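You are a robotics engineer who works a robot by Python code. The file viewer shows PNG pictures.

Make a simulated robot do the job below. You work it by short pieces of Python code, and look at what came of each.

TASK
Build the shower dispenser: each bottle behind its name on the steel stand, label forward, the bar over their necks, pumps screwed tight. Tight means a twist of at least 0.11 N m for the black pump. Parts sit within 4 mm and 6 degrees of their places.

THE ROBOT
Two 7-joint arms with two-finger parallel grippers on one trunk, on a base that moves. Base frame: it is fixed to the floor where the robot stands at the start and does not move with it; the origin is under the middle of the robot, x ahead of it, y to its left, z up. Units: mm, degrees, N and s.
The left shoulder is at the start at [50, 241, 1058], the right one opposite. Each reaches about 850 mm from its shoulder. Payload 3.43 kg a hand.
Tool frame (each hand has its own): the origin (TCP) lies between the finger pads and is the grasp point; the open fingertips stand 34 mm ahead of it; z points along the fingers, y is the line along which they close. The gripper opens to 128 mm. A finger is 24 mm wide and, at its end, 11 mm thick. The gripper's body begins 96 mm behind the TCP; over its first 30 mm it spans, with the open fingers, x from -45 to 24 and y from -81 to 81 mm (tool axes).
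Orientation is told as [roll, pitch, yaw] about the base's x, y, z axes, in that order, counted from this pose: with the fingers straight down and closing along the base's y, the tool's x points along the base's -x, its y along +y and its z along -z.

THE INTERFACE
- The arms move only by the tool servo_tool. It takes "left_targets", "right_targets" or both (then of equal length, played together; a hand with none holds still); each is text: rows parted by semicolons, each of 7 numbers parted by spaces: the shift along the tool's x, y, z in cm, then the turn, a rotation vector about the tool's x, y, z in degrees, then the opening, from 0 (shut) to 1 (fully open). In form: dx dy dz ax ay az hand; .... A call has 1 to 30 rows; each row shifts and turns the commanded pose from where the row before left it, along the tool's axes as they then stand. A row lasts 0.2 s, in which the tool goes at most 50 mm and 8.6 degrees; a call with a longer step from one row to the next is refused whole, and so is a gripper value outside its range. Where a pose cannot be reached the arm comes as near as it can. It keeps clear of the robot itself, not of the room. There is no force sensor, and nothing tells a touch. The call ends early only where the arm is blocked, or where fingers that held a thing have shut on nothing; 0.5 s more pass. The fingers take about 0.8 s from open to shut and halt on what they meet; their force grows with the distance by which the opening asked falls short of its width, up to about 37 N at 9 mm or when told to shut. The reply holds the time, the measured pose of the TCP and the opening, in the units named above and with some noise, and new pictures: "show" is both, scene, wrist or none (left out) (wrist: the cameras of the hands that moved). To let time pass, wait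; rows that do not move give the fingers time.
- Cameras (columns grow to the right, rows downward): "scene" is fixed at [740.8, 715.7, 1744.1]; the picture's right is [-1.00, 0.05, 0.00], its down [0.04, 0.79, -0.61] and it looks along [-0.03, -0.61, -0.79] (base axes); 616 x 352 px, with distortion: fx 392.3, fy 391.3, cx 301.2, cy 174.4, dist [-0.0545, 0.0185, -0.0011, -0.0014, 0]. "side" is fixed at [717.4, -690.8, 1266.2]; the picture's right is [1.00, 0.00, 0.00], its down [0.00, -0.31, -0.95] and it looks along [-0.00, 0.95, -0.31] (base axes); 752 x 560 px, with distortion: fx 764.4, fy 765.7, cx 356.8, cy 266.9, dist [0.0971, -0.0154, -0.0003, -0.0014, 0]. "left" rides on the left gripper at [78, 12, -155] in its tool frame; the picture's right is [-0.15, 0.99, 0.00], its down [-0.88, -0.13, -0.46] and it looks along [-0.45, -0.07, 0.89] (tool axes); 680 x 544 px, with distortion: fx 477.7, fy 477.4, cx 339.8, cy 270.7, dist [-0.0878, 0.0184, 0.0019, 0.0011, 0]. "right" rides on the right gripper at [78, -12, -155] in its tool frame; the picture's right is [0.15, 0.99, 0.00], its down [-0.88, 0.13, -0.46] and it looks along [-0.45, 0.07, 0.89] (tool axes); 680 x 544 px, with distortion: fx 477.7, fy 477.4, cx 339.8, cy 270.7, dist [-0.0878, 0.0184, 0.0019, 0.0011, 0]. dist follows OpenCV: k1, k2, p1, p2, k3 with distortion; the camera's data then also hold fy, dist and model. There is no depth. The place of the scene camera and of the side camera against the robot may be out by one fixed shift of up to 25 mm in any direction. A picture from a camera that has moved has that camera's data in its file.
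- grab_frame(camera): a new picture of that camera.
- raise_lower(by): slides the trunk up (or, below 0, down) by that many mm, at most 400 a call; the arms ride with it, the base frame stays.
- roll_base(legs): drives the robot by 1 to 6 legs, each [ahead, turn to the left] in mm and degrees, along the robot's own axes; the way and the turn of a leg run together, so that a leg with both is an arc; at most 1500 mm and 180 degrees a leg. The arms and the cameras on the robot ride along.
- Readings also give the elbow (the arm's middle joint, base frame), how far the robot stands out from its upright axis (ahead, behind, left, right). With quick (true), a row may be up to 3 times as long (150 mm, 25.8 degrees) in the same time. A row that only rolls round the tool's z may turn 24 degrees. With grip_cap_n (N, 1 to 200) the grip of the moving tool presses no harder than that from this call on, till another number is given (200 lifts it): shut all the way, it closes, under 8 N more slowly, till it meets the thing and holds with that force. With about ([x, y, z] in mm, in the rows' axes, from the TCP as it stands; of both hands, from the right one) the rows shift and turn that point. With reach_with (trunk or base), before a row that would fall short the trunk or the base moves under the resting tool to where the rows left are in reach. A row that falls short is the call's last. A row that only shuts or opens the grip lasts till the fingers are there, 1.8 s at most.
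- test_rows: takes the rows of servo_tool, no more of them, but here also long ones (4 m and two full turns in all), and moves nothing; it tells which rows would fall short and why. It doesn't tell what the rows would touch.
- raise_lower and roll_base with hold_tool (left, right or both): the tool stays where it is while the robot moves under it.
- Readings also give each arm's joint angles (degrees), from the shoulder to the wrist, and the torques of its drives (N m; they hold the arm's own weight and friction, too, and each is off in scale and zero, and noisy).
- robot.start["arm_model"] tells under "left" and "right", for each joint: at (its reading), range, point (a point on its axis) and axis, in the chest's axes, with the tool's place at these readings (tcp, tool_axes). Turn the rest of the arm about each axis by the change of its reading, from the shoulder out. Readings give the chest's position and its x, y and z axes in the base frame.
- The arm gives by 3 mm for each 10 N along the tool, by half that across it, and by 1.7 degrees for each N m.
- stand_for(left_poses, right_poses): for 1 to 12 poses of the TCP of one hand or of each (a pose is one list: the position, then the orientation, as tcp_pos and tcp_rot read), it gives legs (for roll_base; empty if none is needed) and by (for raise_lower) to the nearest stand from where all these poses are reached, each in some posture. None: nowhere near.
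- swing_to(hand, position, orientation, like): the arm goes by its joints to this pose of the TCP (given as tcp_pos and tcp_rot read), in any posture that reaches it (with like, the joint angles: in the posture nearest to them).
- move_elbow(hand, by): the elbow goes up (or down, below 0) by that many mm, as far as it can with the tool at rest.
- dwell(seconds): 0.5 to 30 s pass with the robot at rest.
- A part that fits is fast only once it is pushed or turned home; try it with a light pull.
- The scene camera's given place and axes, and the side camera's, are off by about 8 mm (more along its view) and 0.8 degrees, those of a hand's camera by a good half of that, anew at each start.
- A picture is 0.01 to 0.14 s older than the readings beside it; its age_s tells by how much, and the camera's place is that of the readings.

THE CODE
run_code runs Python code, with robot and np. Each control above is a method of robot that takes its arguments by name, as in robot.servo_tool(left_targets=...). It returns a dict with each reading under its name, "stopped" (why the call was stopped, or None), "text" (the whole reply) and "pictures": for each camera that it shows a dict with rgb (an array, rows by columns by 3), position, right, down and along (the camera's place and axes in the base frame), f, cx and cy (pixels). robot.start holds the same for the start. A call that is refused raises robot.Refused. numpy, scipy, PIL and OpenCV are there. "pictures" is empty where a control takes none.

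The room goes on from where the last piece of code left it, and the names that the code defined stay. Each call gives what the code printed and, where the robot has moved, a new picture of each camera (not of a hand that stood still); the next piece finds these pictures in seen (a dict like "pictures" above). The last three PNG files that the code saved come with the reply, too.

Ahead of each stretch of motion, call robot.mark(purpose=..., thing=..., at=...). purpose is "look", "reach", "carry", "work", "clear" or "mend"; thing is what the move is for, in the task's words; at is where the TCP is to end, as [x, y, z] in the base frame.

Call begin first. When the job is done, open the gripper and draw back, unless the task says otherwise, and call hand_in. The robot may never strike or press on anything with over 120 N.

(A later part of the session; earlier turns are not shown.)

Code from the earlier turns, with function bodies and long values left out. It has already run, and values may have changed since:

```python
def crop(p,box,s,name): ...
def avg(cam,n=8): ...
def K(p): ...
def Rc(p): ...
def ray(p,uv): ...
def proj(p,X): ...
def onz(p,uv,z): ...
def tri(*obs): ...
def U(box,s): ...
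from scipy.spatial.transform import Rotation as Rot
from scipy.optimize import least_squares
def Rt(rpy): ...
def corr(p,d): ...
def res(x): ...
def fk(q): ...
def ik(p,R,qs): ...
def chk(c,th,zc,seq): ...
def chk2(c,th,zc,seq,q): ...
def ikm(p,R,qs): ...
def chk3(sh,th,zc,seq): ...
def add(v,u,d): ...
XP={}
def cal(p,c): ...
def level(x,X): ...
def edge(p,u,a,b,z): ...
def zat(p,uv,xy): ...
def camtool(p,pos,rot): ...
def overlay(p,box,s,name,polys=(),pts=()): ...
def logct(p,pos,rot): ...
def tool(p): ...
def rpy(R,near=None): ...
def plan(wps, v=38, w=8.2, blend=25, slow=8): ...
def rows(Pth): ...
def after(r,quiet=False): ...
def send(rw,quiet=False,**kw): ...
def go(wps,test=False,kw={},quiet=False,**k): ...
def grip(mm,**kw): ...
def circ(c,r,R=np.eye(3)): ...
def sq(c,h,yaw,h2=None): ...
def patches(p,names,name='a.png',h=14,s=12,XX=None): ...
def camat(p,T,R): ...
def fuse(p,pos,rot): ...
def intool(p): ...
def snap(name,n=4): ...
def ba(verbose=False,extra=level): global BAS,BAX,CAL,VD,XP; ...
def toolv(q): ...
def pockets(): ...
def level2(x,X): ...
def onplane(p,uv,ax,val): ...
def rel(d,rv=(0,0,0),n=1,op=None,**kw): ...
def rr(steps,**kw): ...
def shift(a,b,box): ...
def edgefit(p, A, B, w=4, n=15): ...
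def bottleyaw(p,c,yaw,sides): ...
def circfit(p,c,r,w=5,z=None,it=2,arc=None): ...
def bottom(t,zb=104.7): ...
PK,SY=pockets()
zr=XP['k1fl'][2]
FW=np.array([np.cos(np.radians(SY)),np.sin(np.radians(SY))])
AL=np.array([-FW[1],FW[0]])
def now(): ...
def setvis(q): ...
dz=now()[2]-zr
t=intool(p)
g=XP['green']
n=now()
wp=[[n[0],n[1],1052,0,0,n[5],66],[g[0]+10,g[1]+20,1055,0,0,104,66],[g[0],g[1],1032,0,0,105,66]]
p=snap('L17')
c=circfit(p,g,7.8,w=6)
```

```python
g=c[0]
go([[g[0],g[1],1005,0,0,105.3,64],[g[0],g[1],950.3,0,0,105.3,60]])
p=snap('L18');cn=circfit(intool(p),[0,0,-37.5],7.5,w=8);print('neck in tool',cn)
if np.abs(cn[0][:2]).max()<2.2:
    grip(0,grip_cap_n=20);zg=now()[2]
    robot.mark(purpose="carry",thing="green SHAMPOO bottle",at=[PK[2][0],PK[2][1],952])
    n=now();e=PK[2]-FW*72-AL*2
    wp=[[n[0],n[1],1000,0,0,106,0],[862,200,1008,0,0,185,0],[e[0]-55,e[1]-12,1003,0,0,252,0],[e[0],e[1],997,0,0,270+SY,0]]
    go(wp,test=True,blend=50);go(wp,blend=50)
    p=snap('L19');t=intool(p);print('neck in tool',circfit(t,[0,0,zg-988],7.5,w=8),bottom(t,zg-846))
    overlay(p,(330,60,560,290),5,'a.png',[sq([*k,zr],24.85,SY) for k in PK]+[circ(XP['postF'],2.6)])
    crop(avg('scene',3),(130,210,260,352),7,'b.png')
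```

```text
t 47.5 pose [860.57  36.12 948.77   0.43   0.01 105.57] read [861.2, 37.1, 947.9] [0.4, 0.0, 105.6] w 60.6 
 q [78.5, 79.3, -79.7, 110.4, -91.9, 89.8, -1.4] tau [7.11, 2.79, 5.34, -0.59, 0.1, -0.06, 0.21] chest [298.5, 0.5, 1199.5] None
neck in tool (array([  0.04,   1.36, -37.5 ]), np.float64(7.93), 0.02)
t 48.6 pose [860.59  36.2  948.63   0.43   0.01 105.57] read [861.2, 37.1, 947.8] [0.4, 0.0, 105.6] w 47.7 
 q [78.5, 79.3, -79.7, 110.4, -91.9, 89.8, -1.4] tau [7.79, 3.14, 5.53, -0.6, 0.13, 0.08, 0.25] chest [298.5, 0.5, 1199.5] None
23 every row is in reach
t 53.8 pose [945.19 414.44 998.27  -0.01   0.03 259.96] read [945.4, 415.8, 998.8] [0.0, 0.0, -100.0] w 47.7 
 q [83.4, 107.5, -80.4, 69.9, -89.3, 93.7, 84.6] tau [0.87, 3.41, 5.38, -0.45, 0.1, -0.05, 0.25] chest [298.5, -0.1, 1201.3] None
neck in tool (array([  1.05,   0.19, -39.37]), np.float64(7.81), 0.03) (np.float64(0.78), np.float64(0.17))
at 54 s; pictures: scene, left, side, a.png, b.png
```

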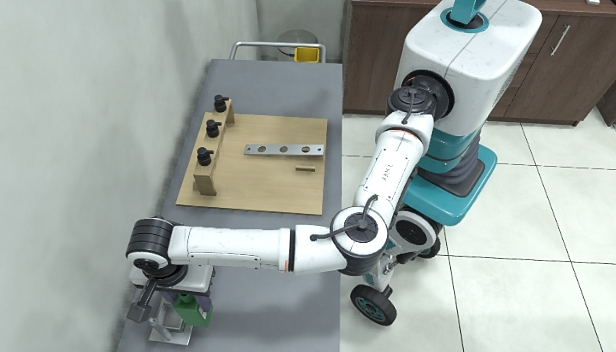

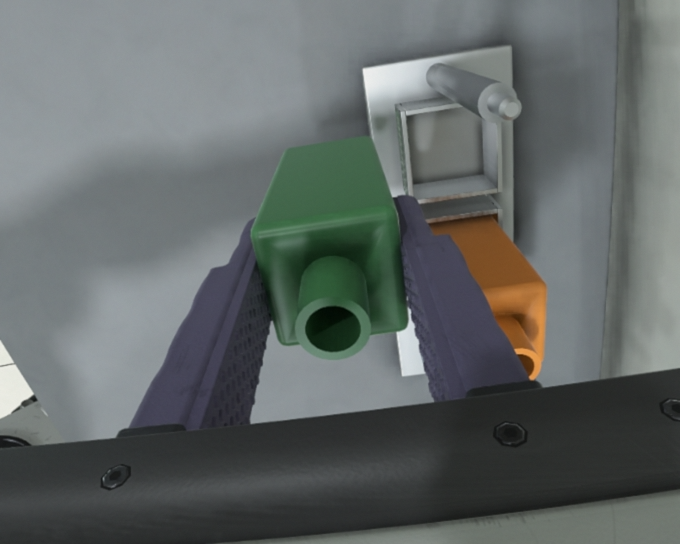

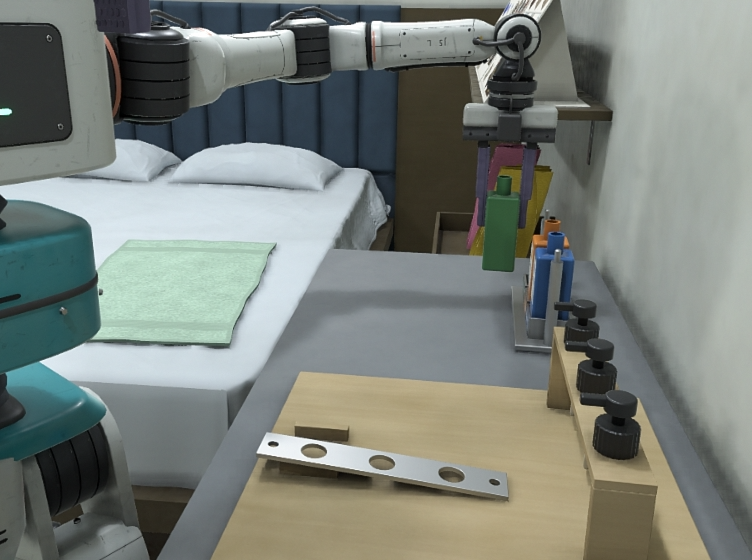

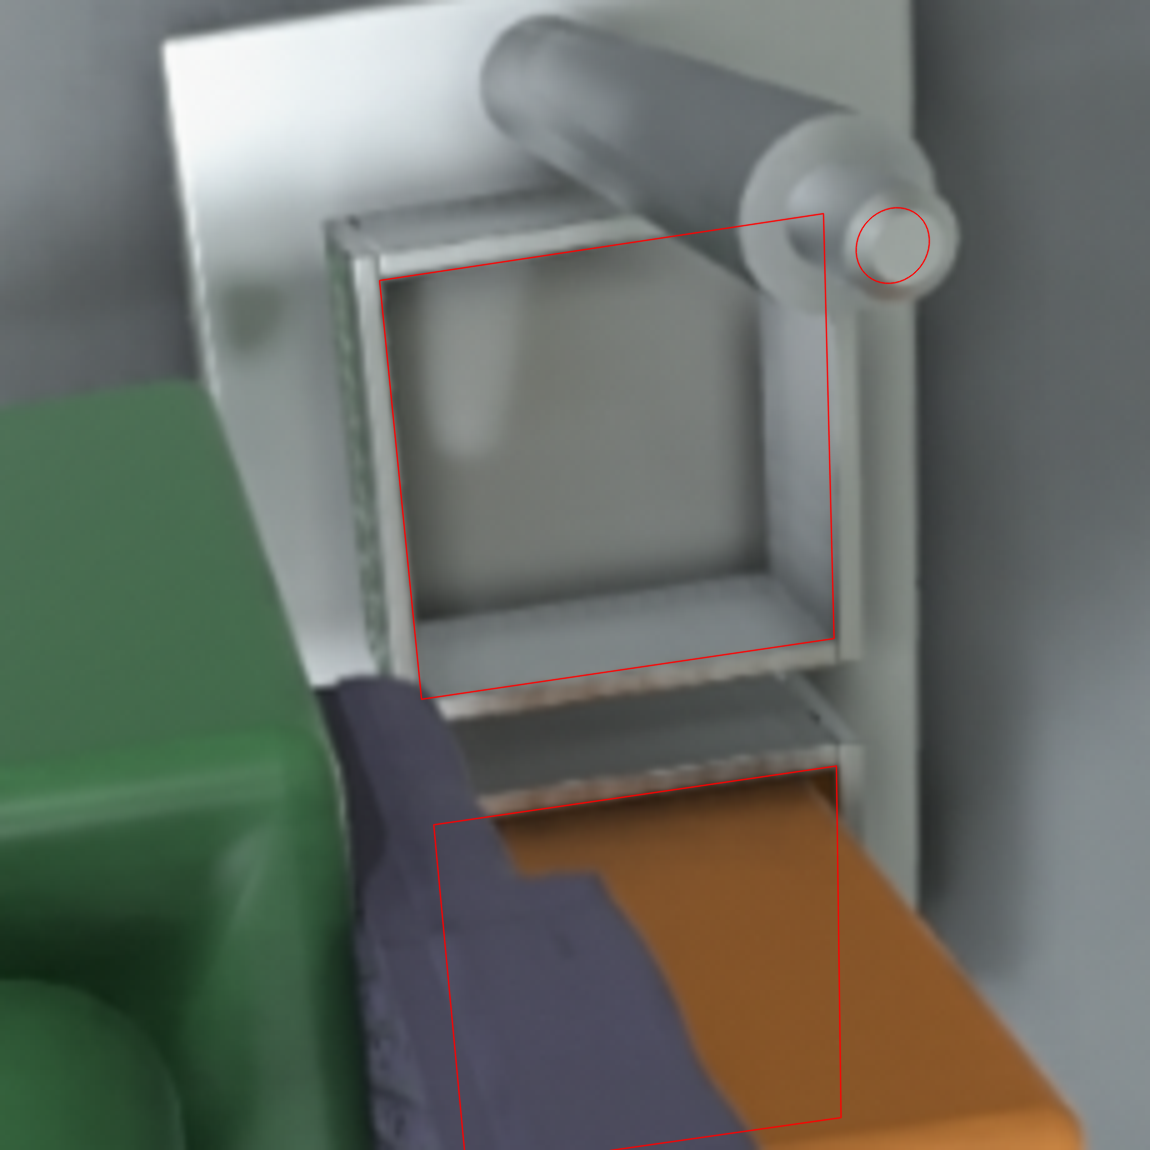

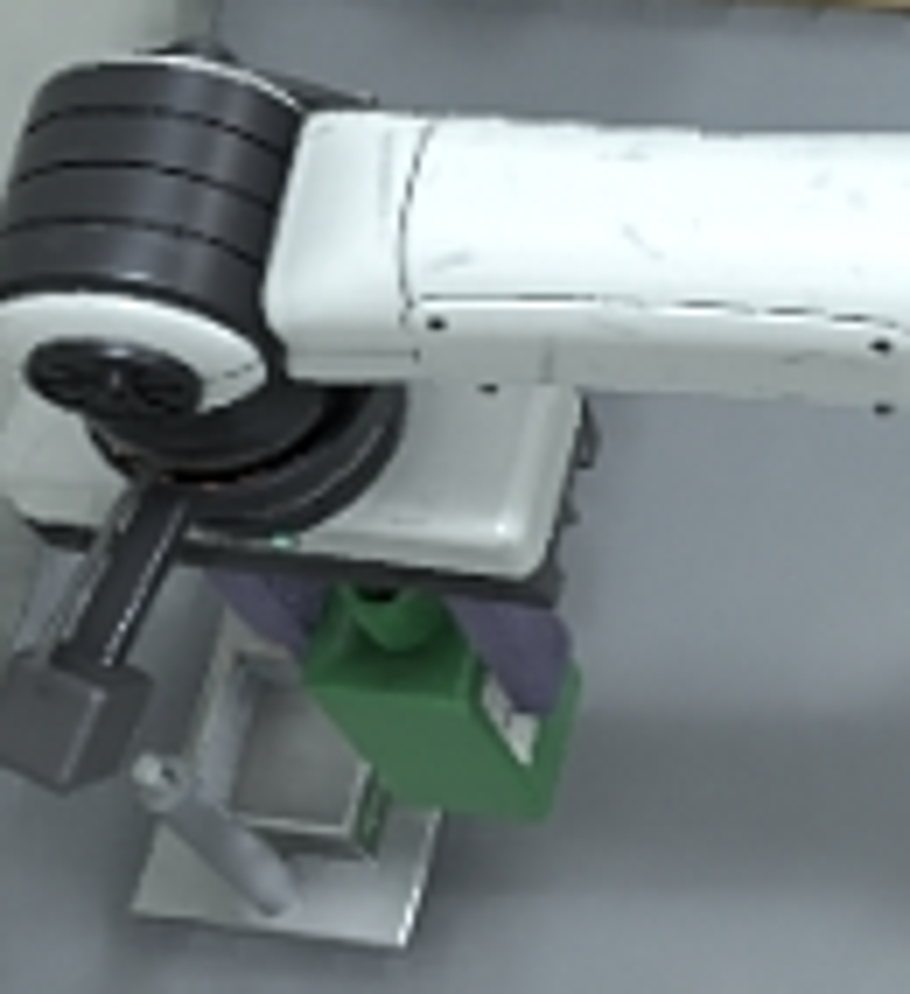

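```python
add('L19',U((330,60),5),{'postF':(908,243),'k2fl':(368,268),'k2br':(848,648),'k1bl':(850,757),'sc2':(168,47)})
ba(extra=level2);PK,SY=pockets();zr=XP['k1fl'][2]
FW=np.array([np.cos(np.radians(SY)),np.sin(np.radians(SY))]);AL=np.array([-FW[1],FW[0]])
print(setvis(VD['L19']))
e=PK[2]-AL*.85-FW*.2;hb=zg-846
go([[*(e-FW*5-AL*.5),988,0,0,270+SY,0],[*e,zr+hb+4,0,0,270+SY,0]],v=25,slow=5,blend=10)
p=snap('L20');t=intool(p);dz=now()[2]-zr
overlay(t,(250,60,410,190),8,'a.png',[sq([.85,.2,dz],24.85,0),sq([.85,.2,dz],27.9,0),circ([.85+39.9,.2,now()[2]-978.8],2.6)])
print(circfit(t,[40.7,0,now()[2]-978.8],2.6,w=4))
```

```text
cost 100.8 289 left [ 2.09 -1.47  4.57 -0.08  0.12  0.5 ] sig [0.31 0.36 0.95 0.05 0.05 0.06] [-0.45  0.49]
scene 0.39 [] 
side 0.27 [] 
left 0.29 [] [-0.02  0.13  0.06 -0.02 -0.    0.01]
right 0.33 [] [-0.08 -0.33 -0.06  0.02 -0.01  0.01]
L2 0.3 [] [ 0.02  0.44  0.04  0.    0.01 -0.09]
R2 0.3 [] [ 0.07  0.36  0.   -0.01  0.02 -0.  ]
L3 0.3 [] [ 0.11  0.16 -0.01 -0.01  0.02  0.05]
L4 0.26 [] [-0.31  0.25 -0.32 -0.03 -0.04  0.09]
L5 0.23 [] [ 0.53 -0.06  0.14  0.03  0.01 -0.01]
L6 0.16 [] [-0.11 -0.21 -0.32  0.02 -0.   -0.01]
L11 0.09 [] [-0.04  0.08 -0.16 -0.01  0.   -0.02]
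L13 0.21 [] [ 0.28 -0.84  0.17  0.01 -0.02  0.02]
L19 0.29 [] [-0.18 -0.16  0.47  0.01  0.04 -0.01]
stand [1002.84  340.35   -9.78   26.31   66.06] rms 0.02 z 877.3 posts [985.  235.9 978.9] [1021.1  444.8  978.8]
[945.12170013 414.41647432 997.77217681   0.02161963   0.03291807 259.99336414]
t 55.3 pose [1010.82  405.26  982.87   -0.06   -0.09  260.46] read [1010.6, 405.6, 982.9] [-0.1, -0.1, -99.5] w 47.7 
 q [81.5, 91.6, -77.5, 46.2, -92.5, 93.2, 77.0] tau [3.1, 3.55, 4.03, -0.49, 0.17, 0.02, 0.27] chest [298.7, 0.0, 1201.2] None
(array([39.97,  0.38,  4.07]), np.float64(2.36), 0.29)
at 55 s; pictures: scene, left, side, a.png
```

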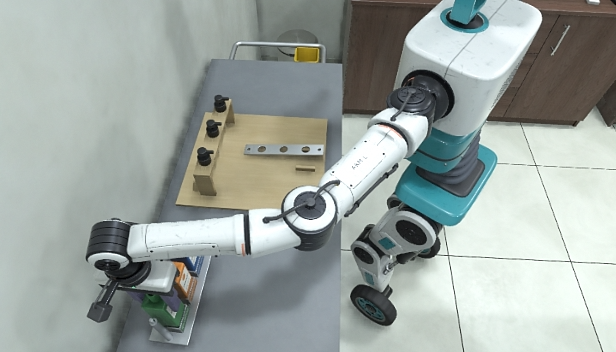

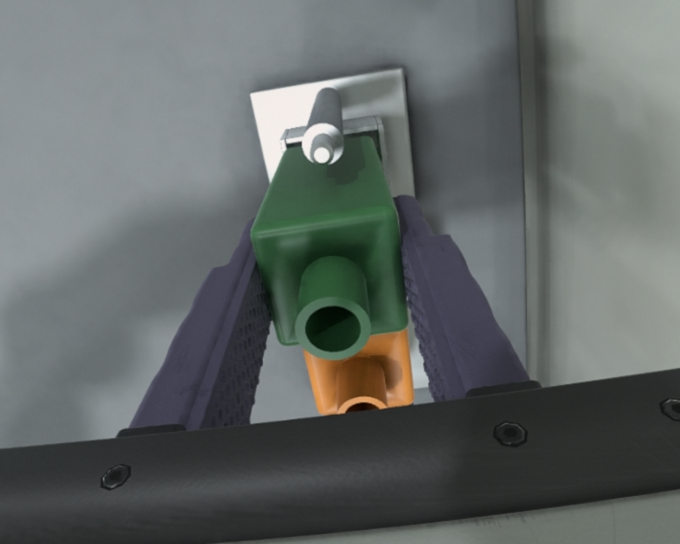

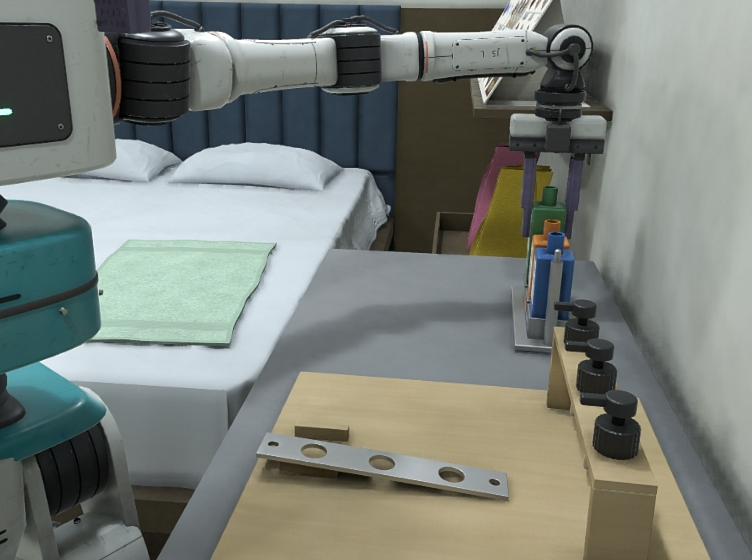

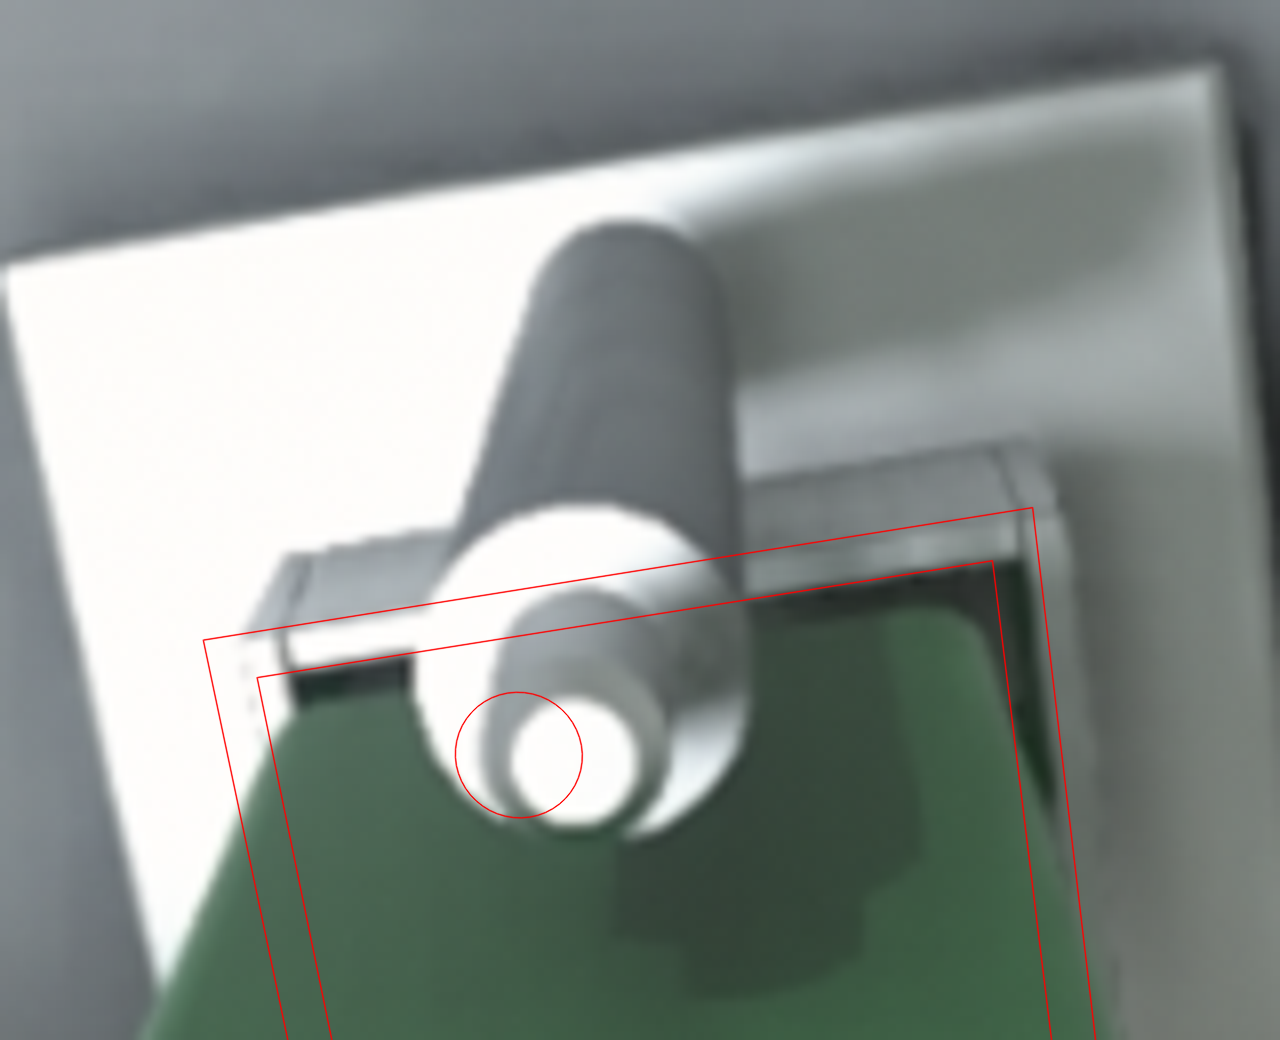

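```python
rr([[-.35,2.25,1.5]])
p=snap('L21');t=intool(p);dz=now()[2]-zr
overlay(t,(250,60,410,190),8,'a.png',[sq([.85,.2,dz],24.85,0),sq([.85,.2,dz],27.9,0),circ([.85+39.9,.2,now()[2]-978.8],2.6)])
c=circfit(t,[40.7,.3,now()[2]-978.8],2.6,w=4);print(c)
d=c[0][:2]-[40.6,.2]
if c[2]<.08 and abs(d).max()<1.3:
    rr([[d[0],d[1],1.5],[0,0,6],[0,0,10],[0,0,10],[0,0,4],[0,0,1.8]])
    p=snap('L22');t=intool(p);print('neck in tool',circfit(t,[0,0,zg-988],7.5,w=8),circfit(t,[40.6,0,now()[2]-978.8],2.6,w=4))
```

```text
t 55.7 pose [1014.12  404.16  982.24   -0.16   -0.11  260.48] read [1014.5, 404.6, 982.8] [-0.1, -0.1, -99.5] w 47.7 
 q [81.5, 91.0, -77.5, 45.2, -92.6, 93.1, 76.7] tau [3.22, 3.86, 3.87, -0.19, 0.07, -0.05, 0.25] chest [298.8, -0.1, 1201.2] None
(array([40.14, -0.08,  3.44]), np.float64(2.61), 0.03)
t 57.1 pose [1013.29  404.43  950.46   -0.08   -0.05  260.48] read [1013.3, 404.1, 950.3] [-0.1, 0.0, -99.5] w 47.7 
 q [76.8, 91.1, -81.6, 45.7, -86.4, 86.9, 76.9] tau [3.14, 5.56, 3.44, -1.04, 0.17, -0.1, 0.26] chest [298.6, -0.1, 1201.3] None
neck in tool (array([  0.98,   0.08, -39.37]), np.float64(7.8), 0.02) (array([ 40.5 ,   0.33, -28.34]), np.float64(2.57), 0.01)
at 57 s; pictures: scene, left, side, a.png
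```

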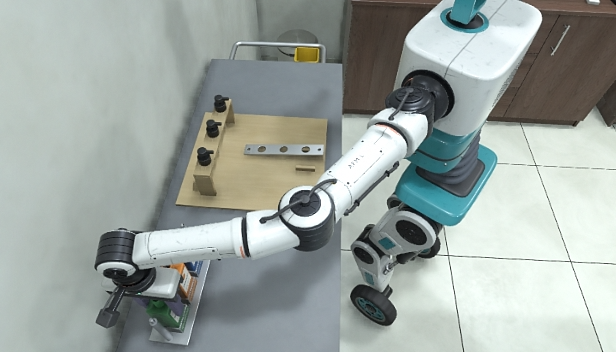

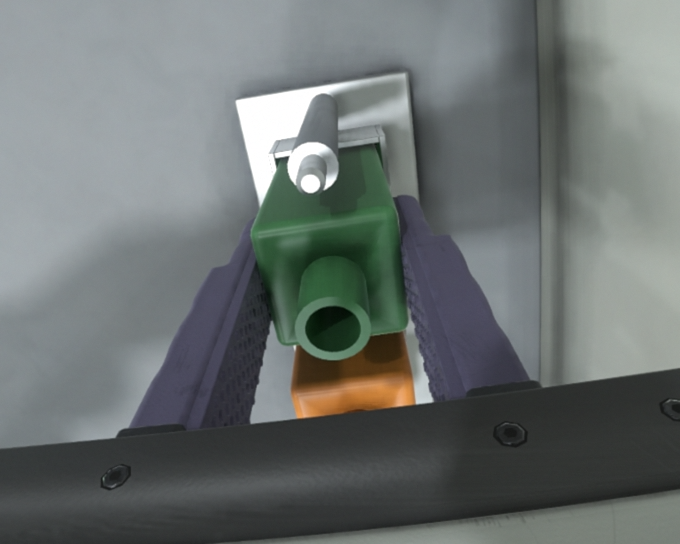

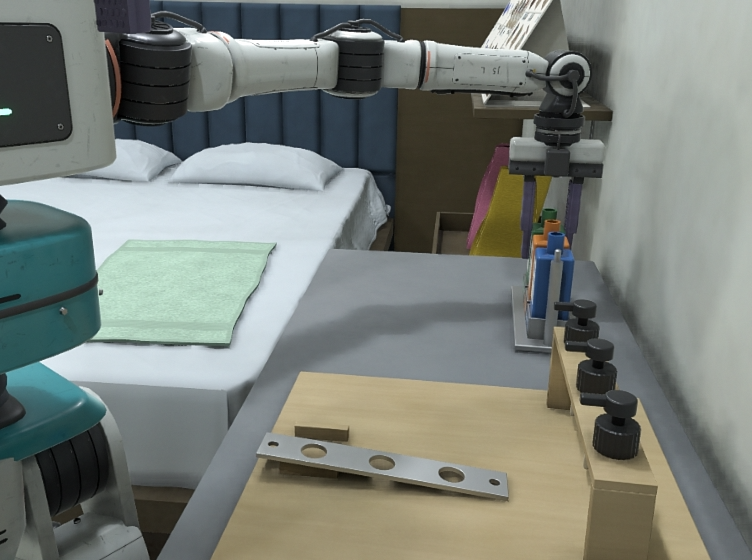

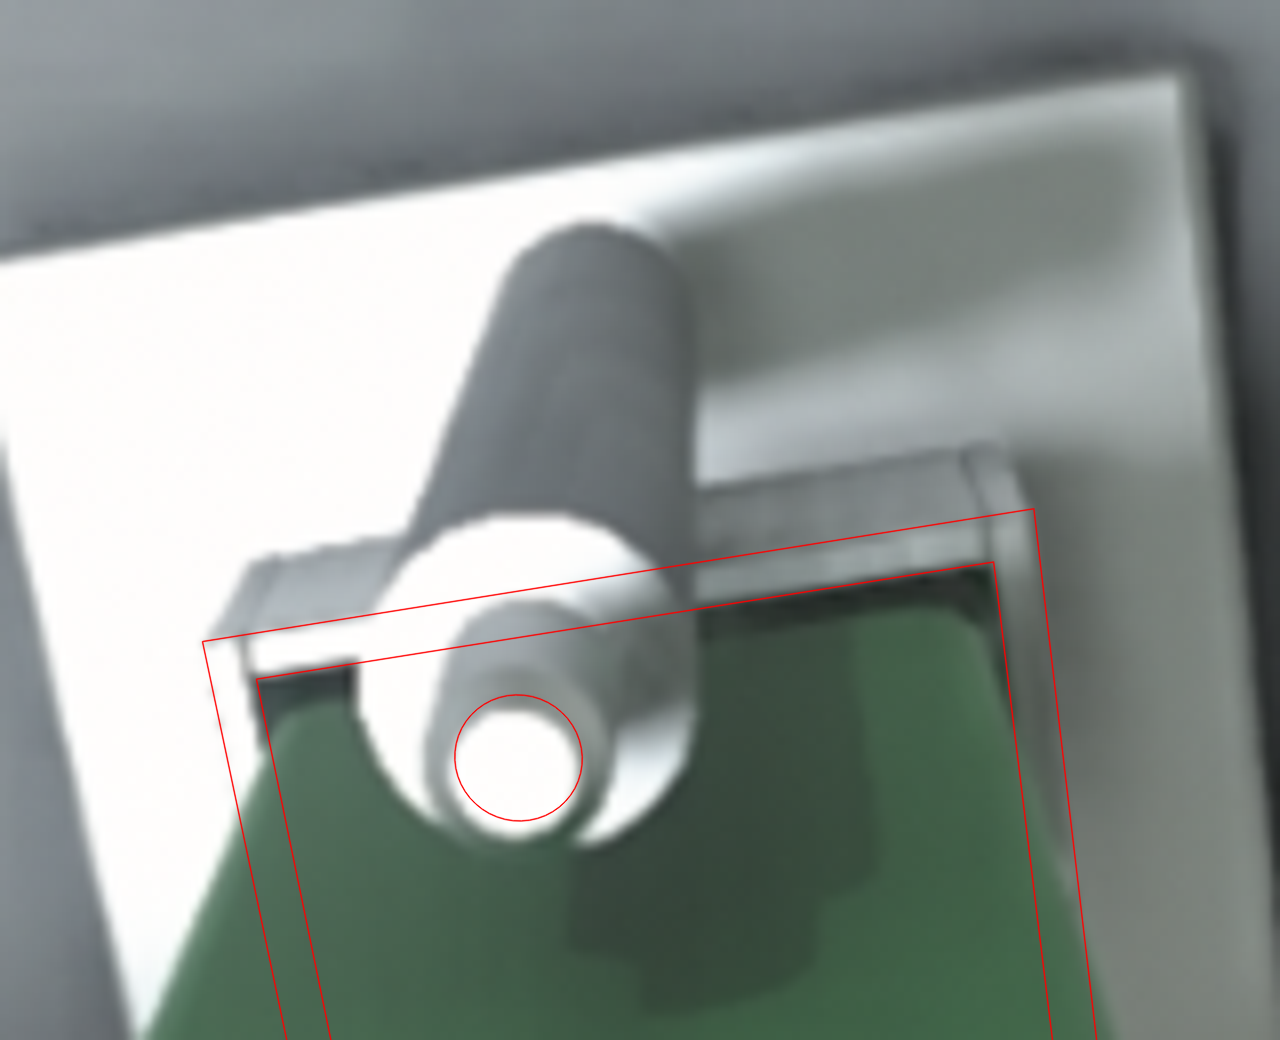

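```python
n=now()
robot.mark(purpose="clear",thing="green SHAMPOO bottle",at=[n[0],n[1],1045])
rr([[0,0,-1,0,0,0,52],[0,0,0,0,0,0,60],[0,0,-15],[0,0,-33],[0,0,-33],[0,0,-14]])
p=snap('L23')
NK=[circfit(p,[*k,989.5],7.8,w=4) for k in PK];print(NK,PK);print(circfit(p,XP['postF'],2.6,w=4),XP['postF'])
overlay(p,(220,50,440,420),3.5,'a.png',[circ(c[0],c[1]) for c in NK]+[circ(XP['postF'],2.6)])
s_=avg('side',4);crop(s_,(500,195,600,310),10,'b.png')
for k in ['bh','bh1','bh2','bh3','bh4','barc1','barc2','bc']: print(k,XP[k].round(1))
crop(s_,(370,440,520,510),8,'c.png')
```

```text
t 59.2 pose [1014.6   405.38 1045.03   -0.02   -0.03  260.47] read [1014.3, 405.4, 1045.0] [0.0, 0.0, -99.5] w 60.6 
 q [88.5, 88.1, -65.8, 42.3, -107.0, 105.0, 74.4] tau [4.2, 0.89, 3.4, 0.85, 0.07, 0.11, 0.2] chest [298.6, -0.1, 1201.2] None
[(array([992.59, 275.81, 989.5 ]), np.float64(9.38), 0.44), (array([1002.96,  340.63,  989.5 ]), np.float64(7.68), 0.03), (array([1014.19,  405.74,  989.5 ]), np.float64(7.73), 0.03)] [array([991.62195965, 275.25105302]), array([1002.84427998,  340.34677365]), array([1014.06660032,  405.44249429])]
(array([1021.57,  445.01,  978.77]), np.float64(2.6), 0.04) [1021.07855192  444.8345562   978.77214804]
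bh [646.5 -56.9 871.6]
bh1 [686.  -62.7 868.5]
bh2 [751.  -72.3 862.4]
bh3 [816.1 -81.9 856.6]
bh4 [855.5 -87.7 853.4]
barc1 [638.3 -36.6 871.6]
barc2 [633.1 -73.7 871.3]
bc [658.4 149.7 846.3]
at 59 s; pictures: scene, left, side, a.png, b.png, c.png
```

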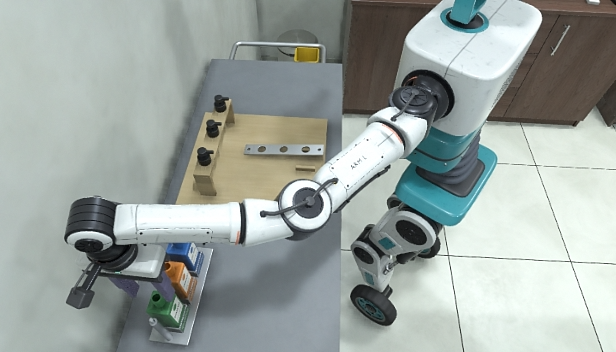

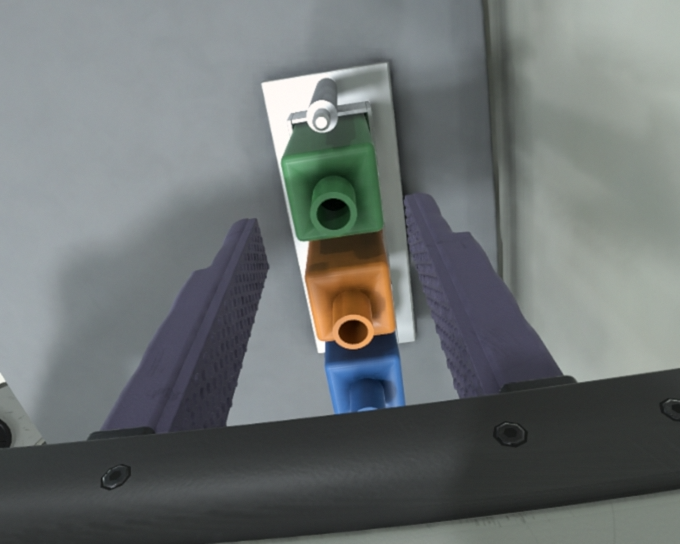

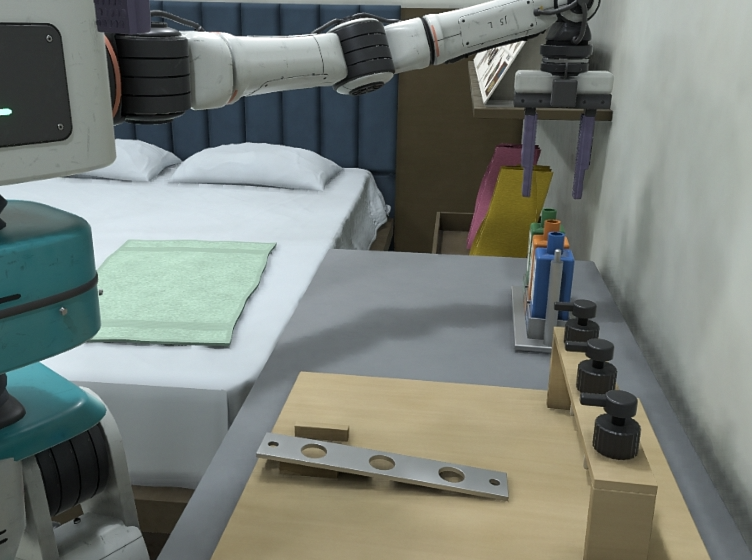

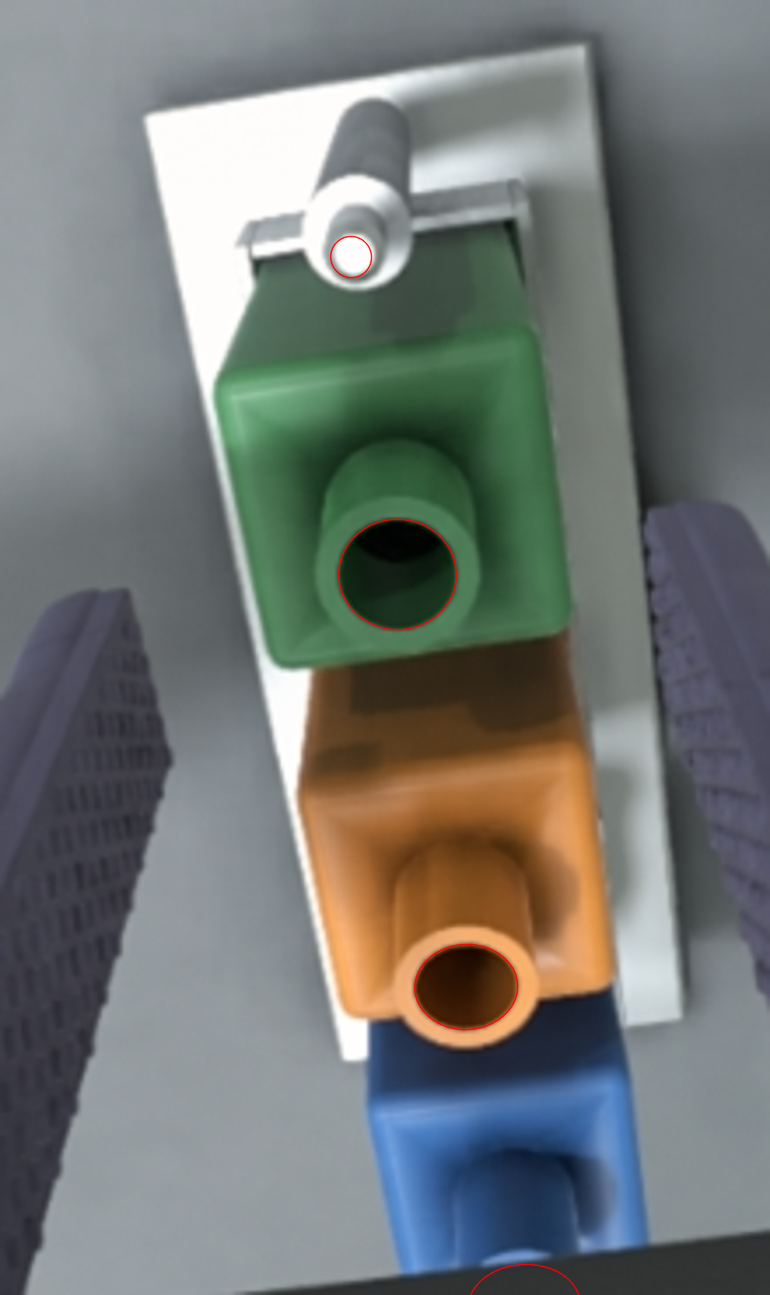

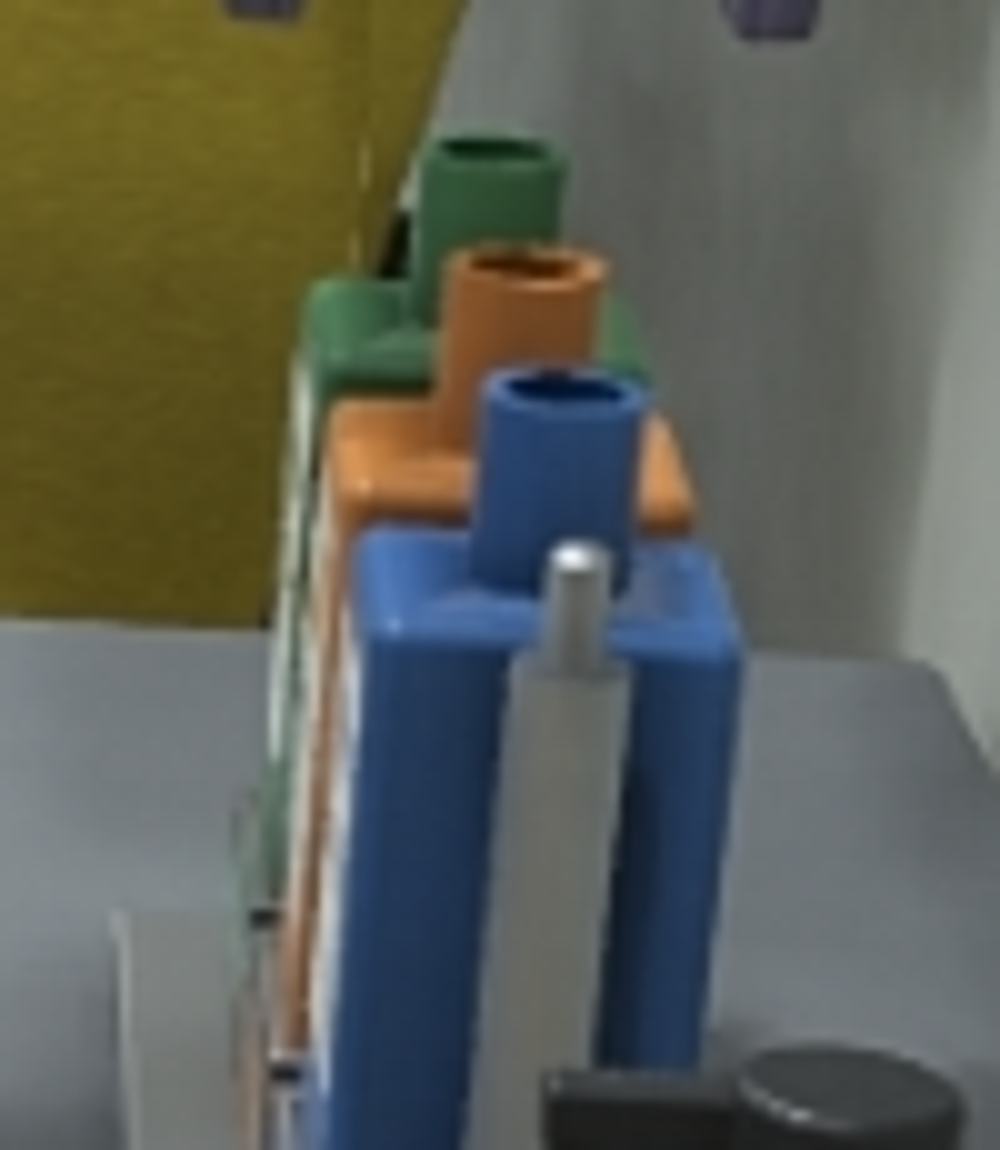

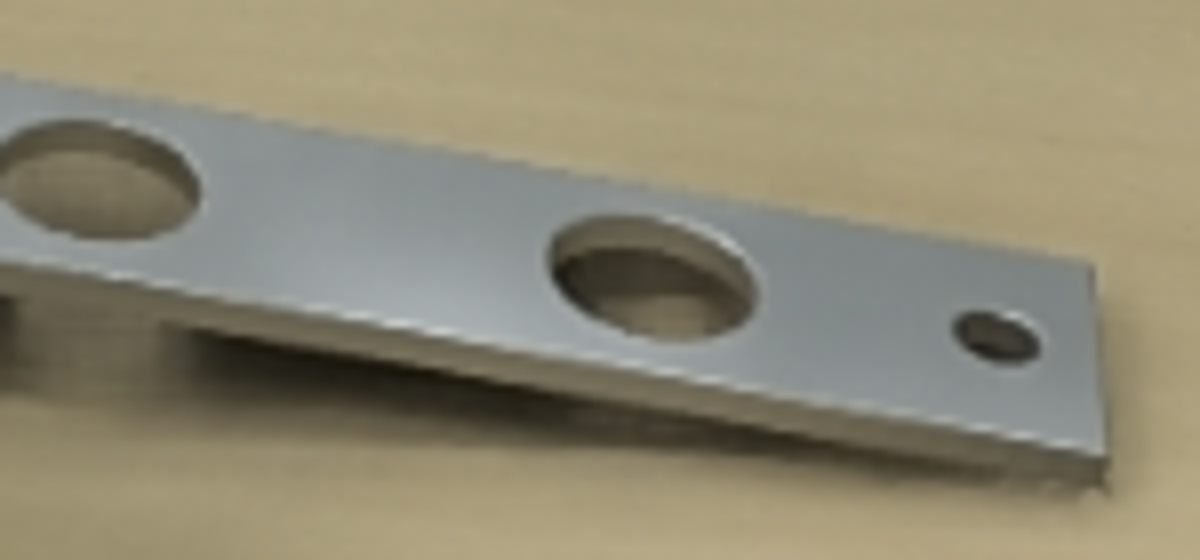

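```python
u=U((500,195),10);sdv=VD['side']
print('post shoulder',zat(sdv,u(567,682),XP['postN'][:2]-[2,7.5]),'post top',zat(sdv,u(580,550),XP['postN'][:2]),'neck base',zat(sdv,u(548,598),PK[0]-[3,10.6]),[zat(sdv,u(*a),k) for a,k in zip([(563,388),(528,265),(495,148)],PK)])
u=U((370,440),8);A=onz(sdv,u(1106,453),852.5);print('bar edge',A,zat(sdv,u(1103,490),A[:2]))
H=np.array([XP[k] for k in ['bh','bh1','bh2','bh3','bh4']]);cB=H.mean(0);d=np.linalg.svd(H-cB)[2][0];d*=np.sign(d[0])
byaw=np.degrees(np.arctan2(d[1],d[0]))+180;bp=np.degrees(np.arcsin(d[2]));print(cB,byaw,bp)
Rb=Rt([0,bp,byaw]);print(Rb[:,0],d)
G=cB-Rb[:,2]*(34-6.0)
robot.mark(purpose="reach",thing="bar",at=[float(x) for x in G])
pre=G-Rb[:,2]*28
wp=[[900,300,1048,0,0,240,58],[*(G-Rb[:,2]*75+[5,15,0]),0,bp,byaw+2,56],[*pre,0,bp,byaw,56]]
go(wp,test=True,blend=50);go(wp,blend=50)
p=snap('L24');t=intool(p);T,R=toolv(p)
for k in ['bh1','bh2','bh3']:
    X=R.T@(XP[k]-T);print(k,X.round(2),circfit(t,X,12.5,w=4))
```

```text
post shoulder [982.46947002 228.49763168 964.40214667] post top [984.52429671 235.98222295 979.75120977] neck base [988.98429374 264.55071758 964.31754285] [array([991.17425497, 275.37466018, 990.07951682]), array([1002.522626  ,  340.4335449 ,  989.50873447]), array([1013.514306  ,  405.58821044,  990.02580382])]
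bar edge [ 863.93250752 -109.24092562  852.5       ] [ 863.91346404 -109.23634124  847.67956489]
[751.04231154 -72.28359359 862.49884982] 171.6118483959104 -4.977532463570934
[ 0.98557166 -0.14532831 -0.0867651 ] [ 0.98557166 -0.14532831 -0.0867651 ]
18 every row is in reach
t 63.2 pose [754.41 -73.72 920.18  -0.1   -4.99 171.4 ] read [753.6, -73.2, 920.4] [-0.2, -5.0, 171.3] w 57.9 
 q [80.0, 59.9, -86.6, 116.0, -91.9, 87.6, 89.3] tau [9.51, 2.76, 5.26, 0.02, 0.15, -0.02, 0.26] chest [298.6, 0.3, 1198.6] None
bh1 [-64.51  -0.61  57.54] (array([-65.07,  -0.23,  57.54]), np.float64(12.45), 0.06)
bh2 [ 1.47 -0.79 57.85] (array([ 0.86, -0.38, 57.85]), np.float64(12.57), 0.04)
bh3 [67.55 -1.05 57.91] (array([67.02, -0.55, 57.91]), np.float64(12.43), 0.05)
at 63 s; pictures: scene, left, side
```

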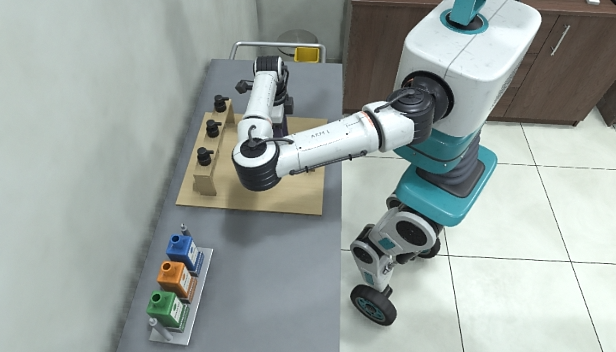

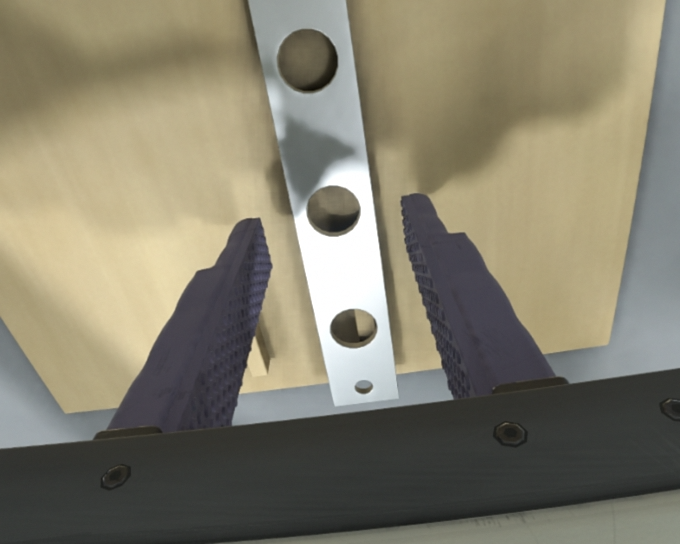

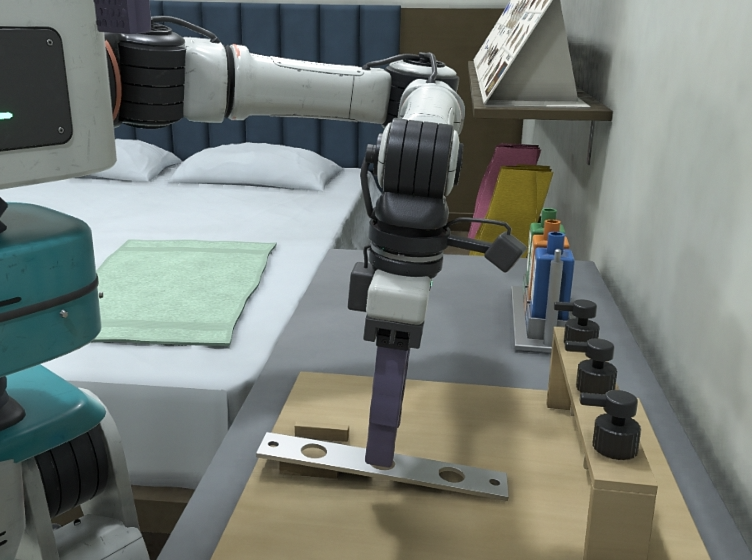

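```python
rr([[.4,-.2,10,0,0,-.08,54],[.45,-.2,12,0,0,-.07,50],[0,0,5.5],[0,0,2.4]])
p=snap('L25');t=intool(p);T,R=toolv(p)
for k in ['bh1','bh2','bh3']:
    X=R.T@(XP[k]-T);print(k,X.round(2),circfit(t,X,12.5,w=4))
crop(avg('side',4),(330,410,450,500),9,'a.png')
```

```text
t 64.5 pose [751.48 -72.24 889.66  -0.14  -4.93 171.39] read [751.4, -71.8, 889.1] [-0.2, -4.9, 171.3] w 50.2 
 q [76.5, 59.3, -88.2, 115.3, -95.5, 84.2, 89.4] tau [9.26, 1.71, 5.09, -0.26, 0.15, 0.0, 0.2] chest [298.6, 0.3, 1198.6] None
bh1 [-64.08   0.4   26.8 ] (array([-64.45,  -0.55,  26.8 ]), np.float64(12.43), 0.05)
bh2 [ 1.89  0.2  27.18] (array([ 1.22, -0.71, 27.18]), np.float64(12.53), 0.06)
bh3 [67.98 -0.07 27.3 ] (array([67.51, -0.83, 27.3 ]), np.float64(12.32), 0.1)
at 64 s; pictures: scene, left, side, a.png
```

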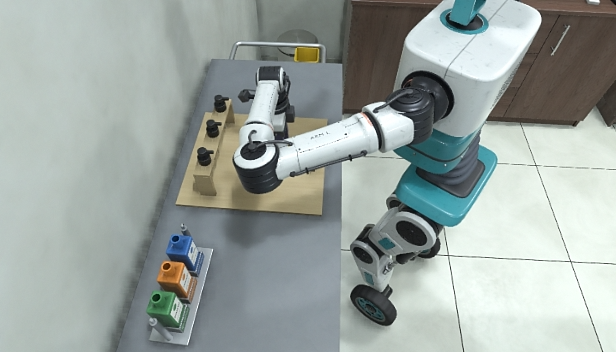

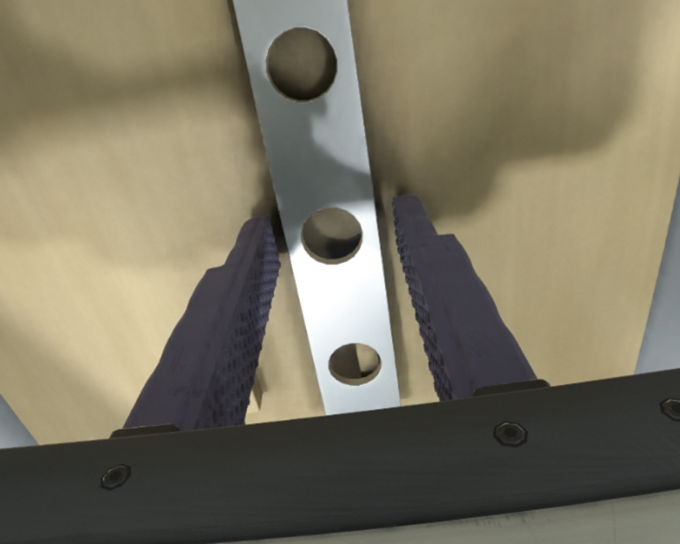

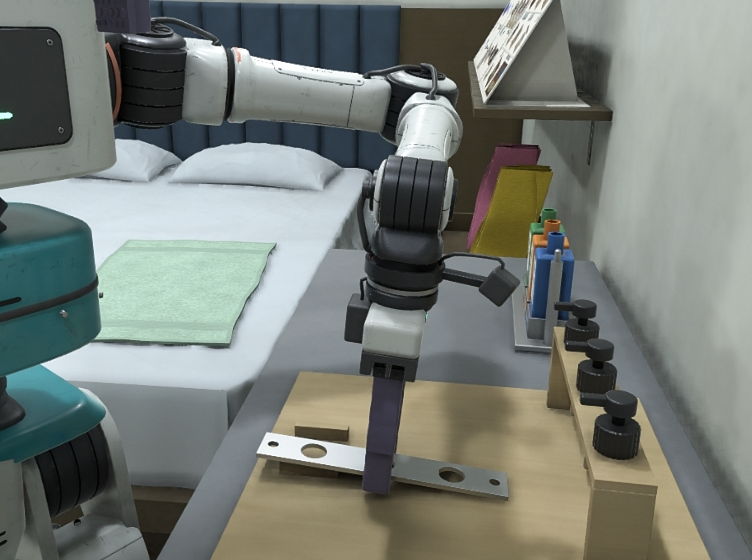

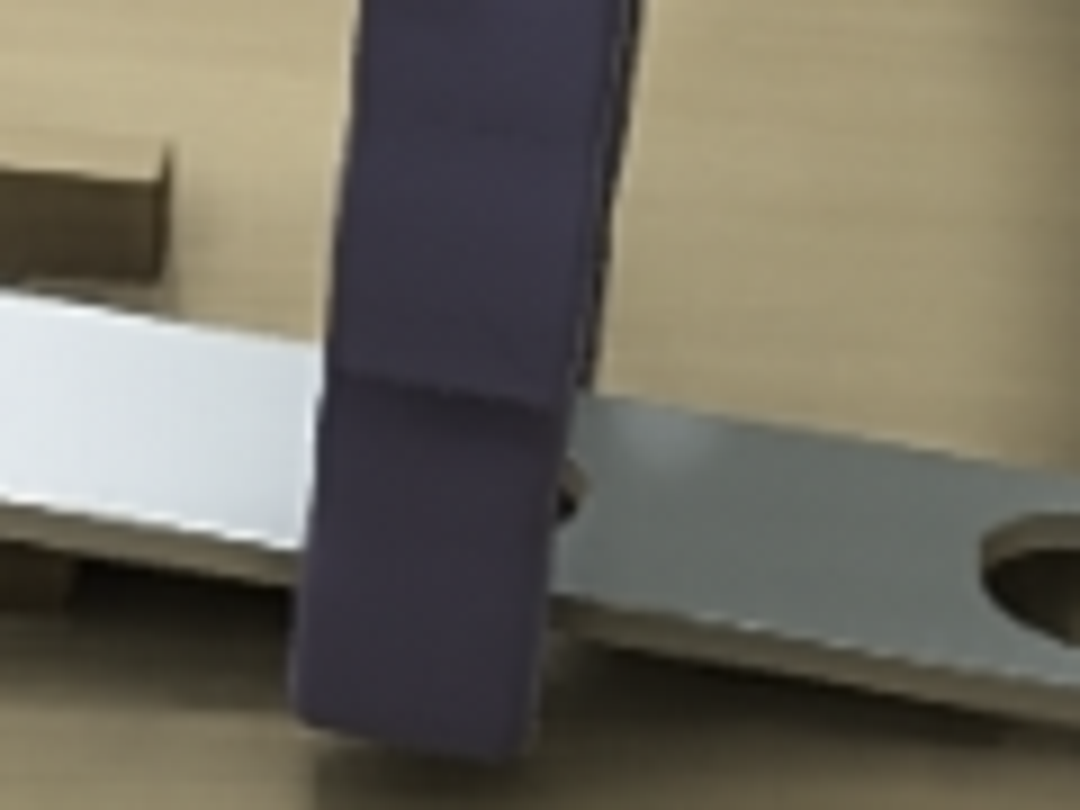

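```python
grip(0,grip_cap_n=30)
def barfit(t,x0):
    # bar pose in the tool frame from the three hole rims: x, y, z of the middle, pitch, yaw
    x=np.array(x0,float)
    for it in range(3):
        Rm=Rot.from_euler('yz',x[3:5],degrees=True).as_matrix();cs=[x[:3]+Rm@[s,0,0] for s in(-66,0,66)]
        fs=[circfit(t,c,12.45,w=4) for c in cs];uv=np.array([proj(t,f[0])[0] for f in fs])
        E=[]
        for sg in(-1,1):
            for a,b in((28,88),(-85,-35)): E+=[(sg,q) for q in edgefit(t,x[:3]+Rm@[a,sg*19,0],x[:3]+Rm@[b,sg*19,0],w=3,n=10)]
        rs=[(sg,)+ray(t,q) for sg,q in E]
        def f(y):
            Rm=Rot.from_euler('yz',y[3:5],degrees=True).as_matrix();r=list(((proj(t,[y[:3]+Rm@[s,0,0] for s in(-66,0,66)])-uv)/.15).ravel())
            for sg,o,d in rs:
                o2,d2=Rm.T@(o-y[:3]),Rm.T@d;r.append(((o2-d2*o2[2]/d2[2])[1]-sg*y[5])/.2)
            return r
        s=least_squares(f,np.r_[x[:5],19],loss='soft_l1');x=s.x
    return x.round(2),round(s.cost,1)
print('before',barfit(t,[1.2,-.7,27.2,0,0]))
p=snap('L26');t=intool(p);print('gripped',barfit(t,[1.2,0,27.2,0,0]))
robot.mark(purpose="carry",thing="bar",at=[PK[1][0],PK[1][1],998])
n=now()
go([[n[0]+2,n[1],n[2]+25,0,-4,n[5],0],[n[0]+8,n[1]+20,965,0,0,176,0]],slow=20)
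p=snap('L27');t=intool(p);print('lifted',barfit(t,[1.2,0,27.2,0,0]))
```

```text
t 65.6 pose [751.48 -72.15 889.55  -0.16  -4.93 171.39] read [751.4, -71.7, 889.0] [-0.2, -4.9, 171.3] w 37.8 
 q [76.5, 59.3, -88.2, 115.3, -95.5, 84.2, 89.4] tau [9.32, 2.73, 5.36, 0.1, 0.28, 0.02, 0.18] chest [298.6, 0.3, 1198.6] None
code32:13: RuntimeWarning: invalid value encountered in scalar divide
  g=np.linalg.norm(v[:,10:]-v[:,:-10],axis=0);wt=np.maximum(g-.6*g.max(),0);out.append(q+nn*(wt@ts[5:-5]/wt.sum()))
Traceback (most recent call last):
  File "code46", line 20, in <module>
    print('before',barfit(t,[1.2,-.7,27.2,0,0]))
                   ~~~~~~^^^^^^^^^^^^^^^^^^^^^^
  File "code46", line 18, in barfit
    s=least_squares(f,np.r_[x[:5],19],loss='soft_l1');x=s.x
ValueError: Residuals are not finite in the initial point.
at 66 s; pictures: scene, left, side
```

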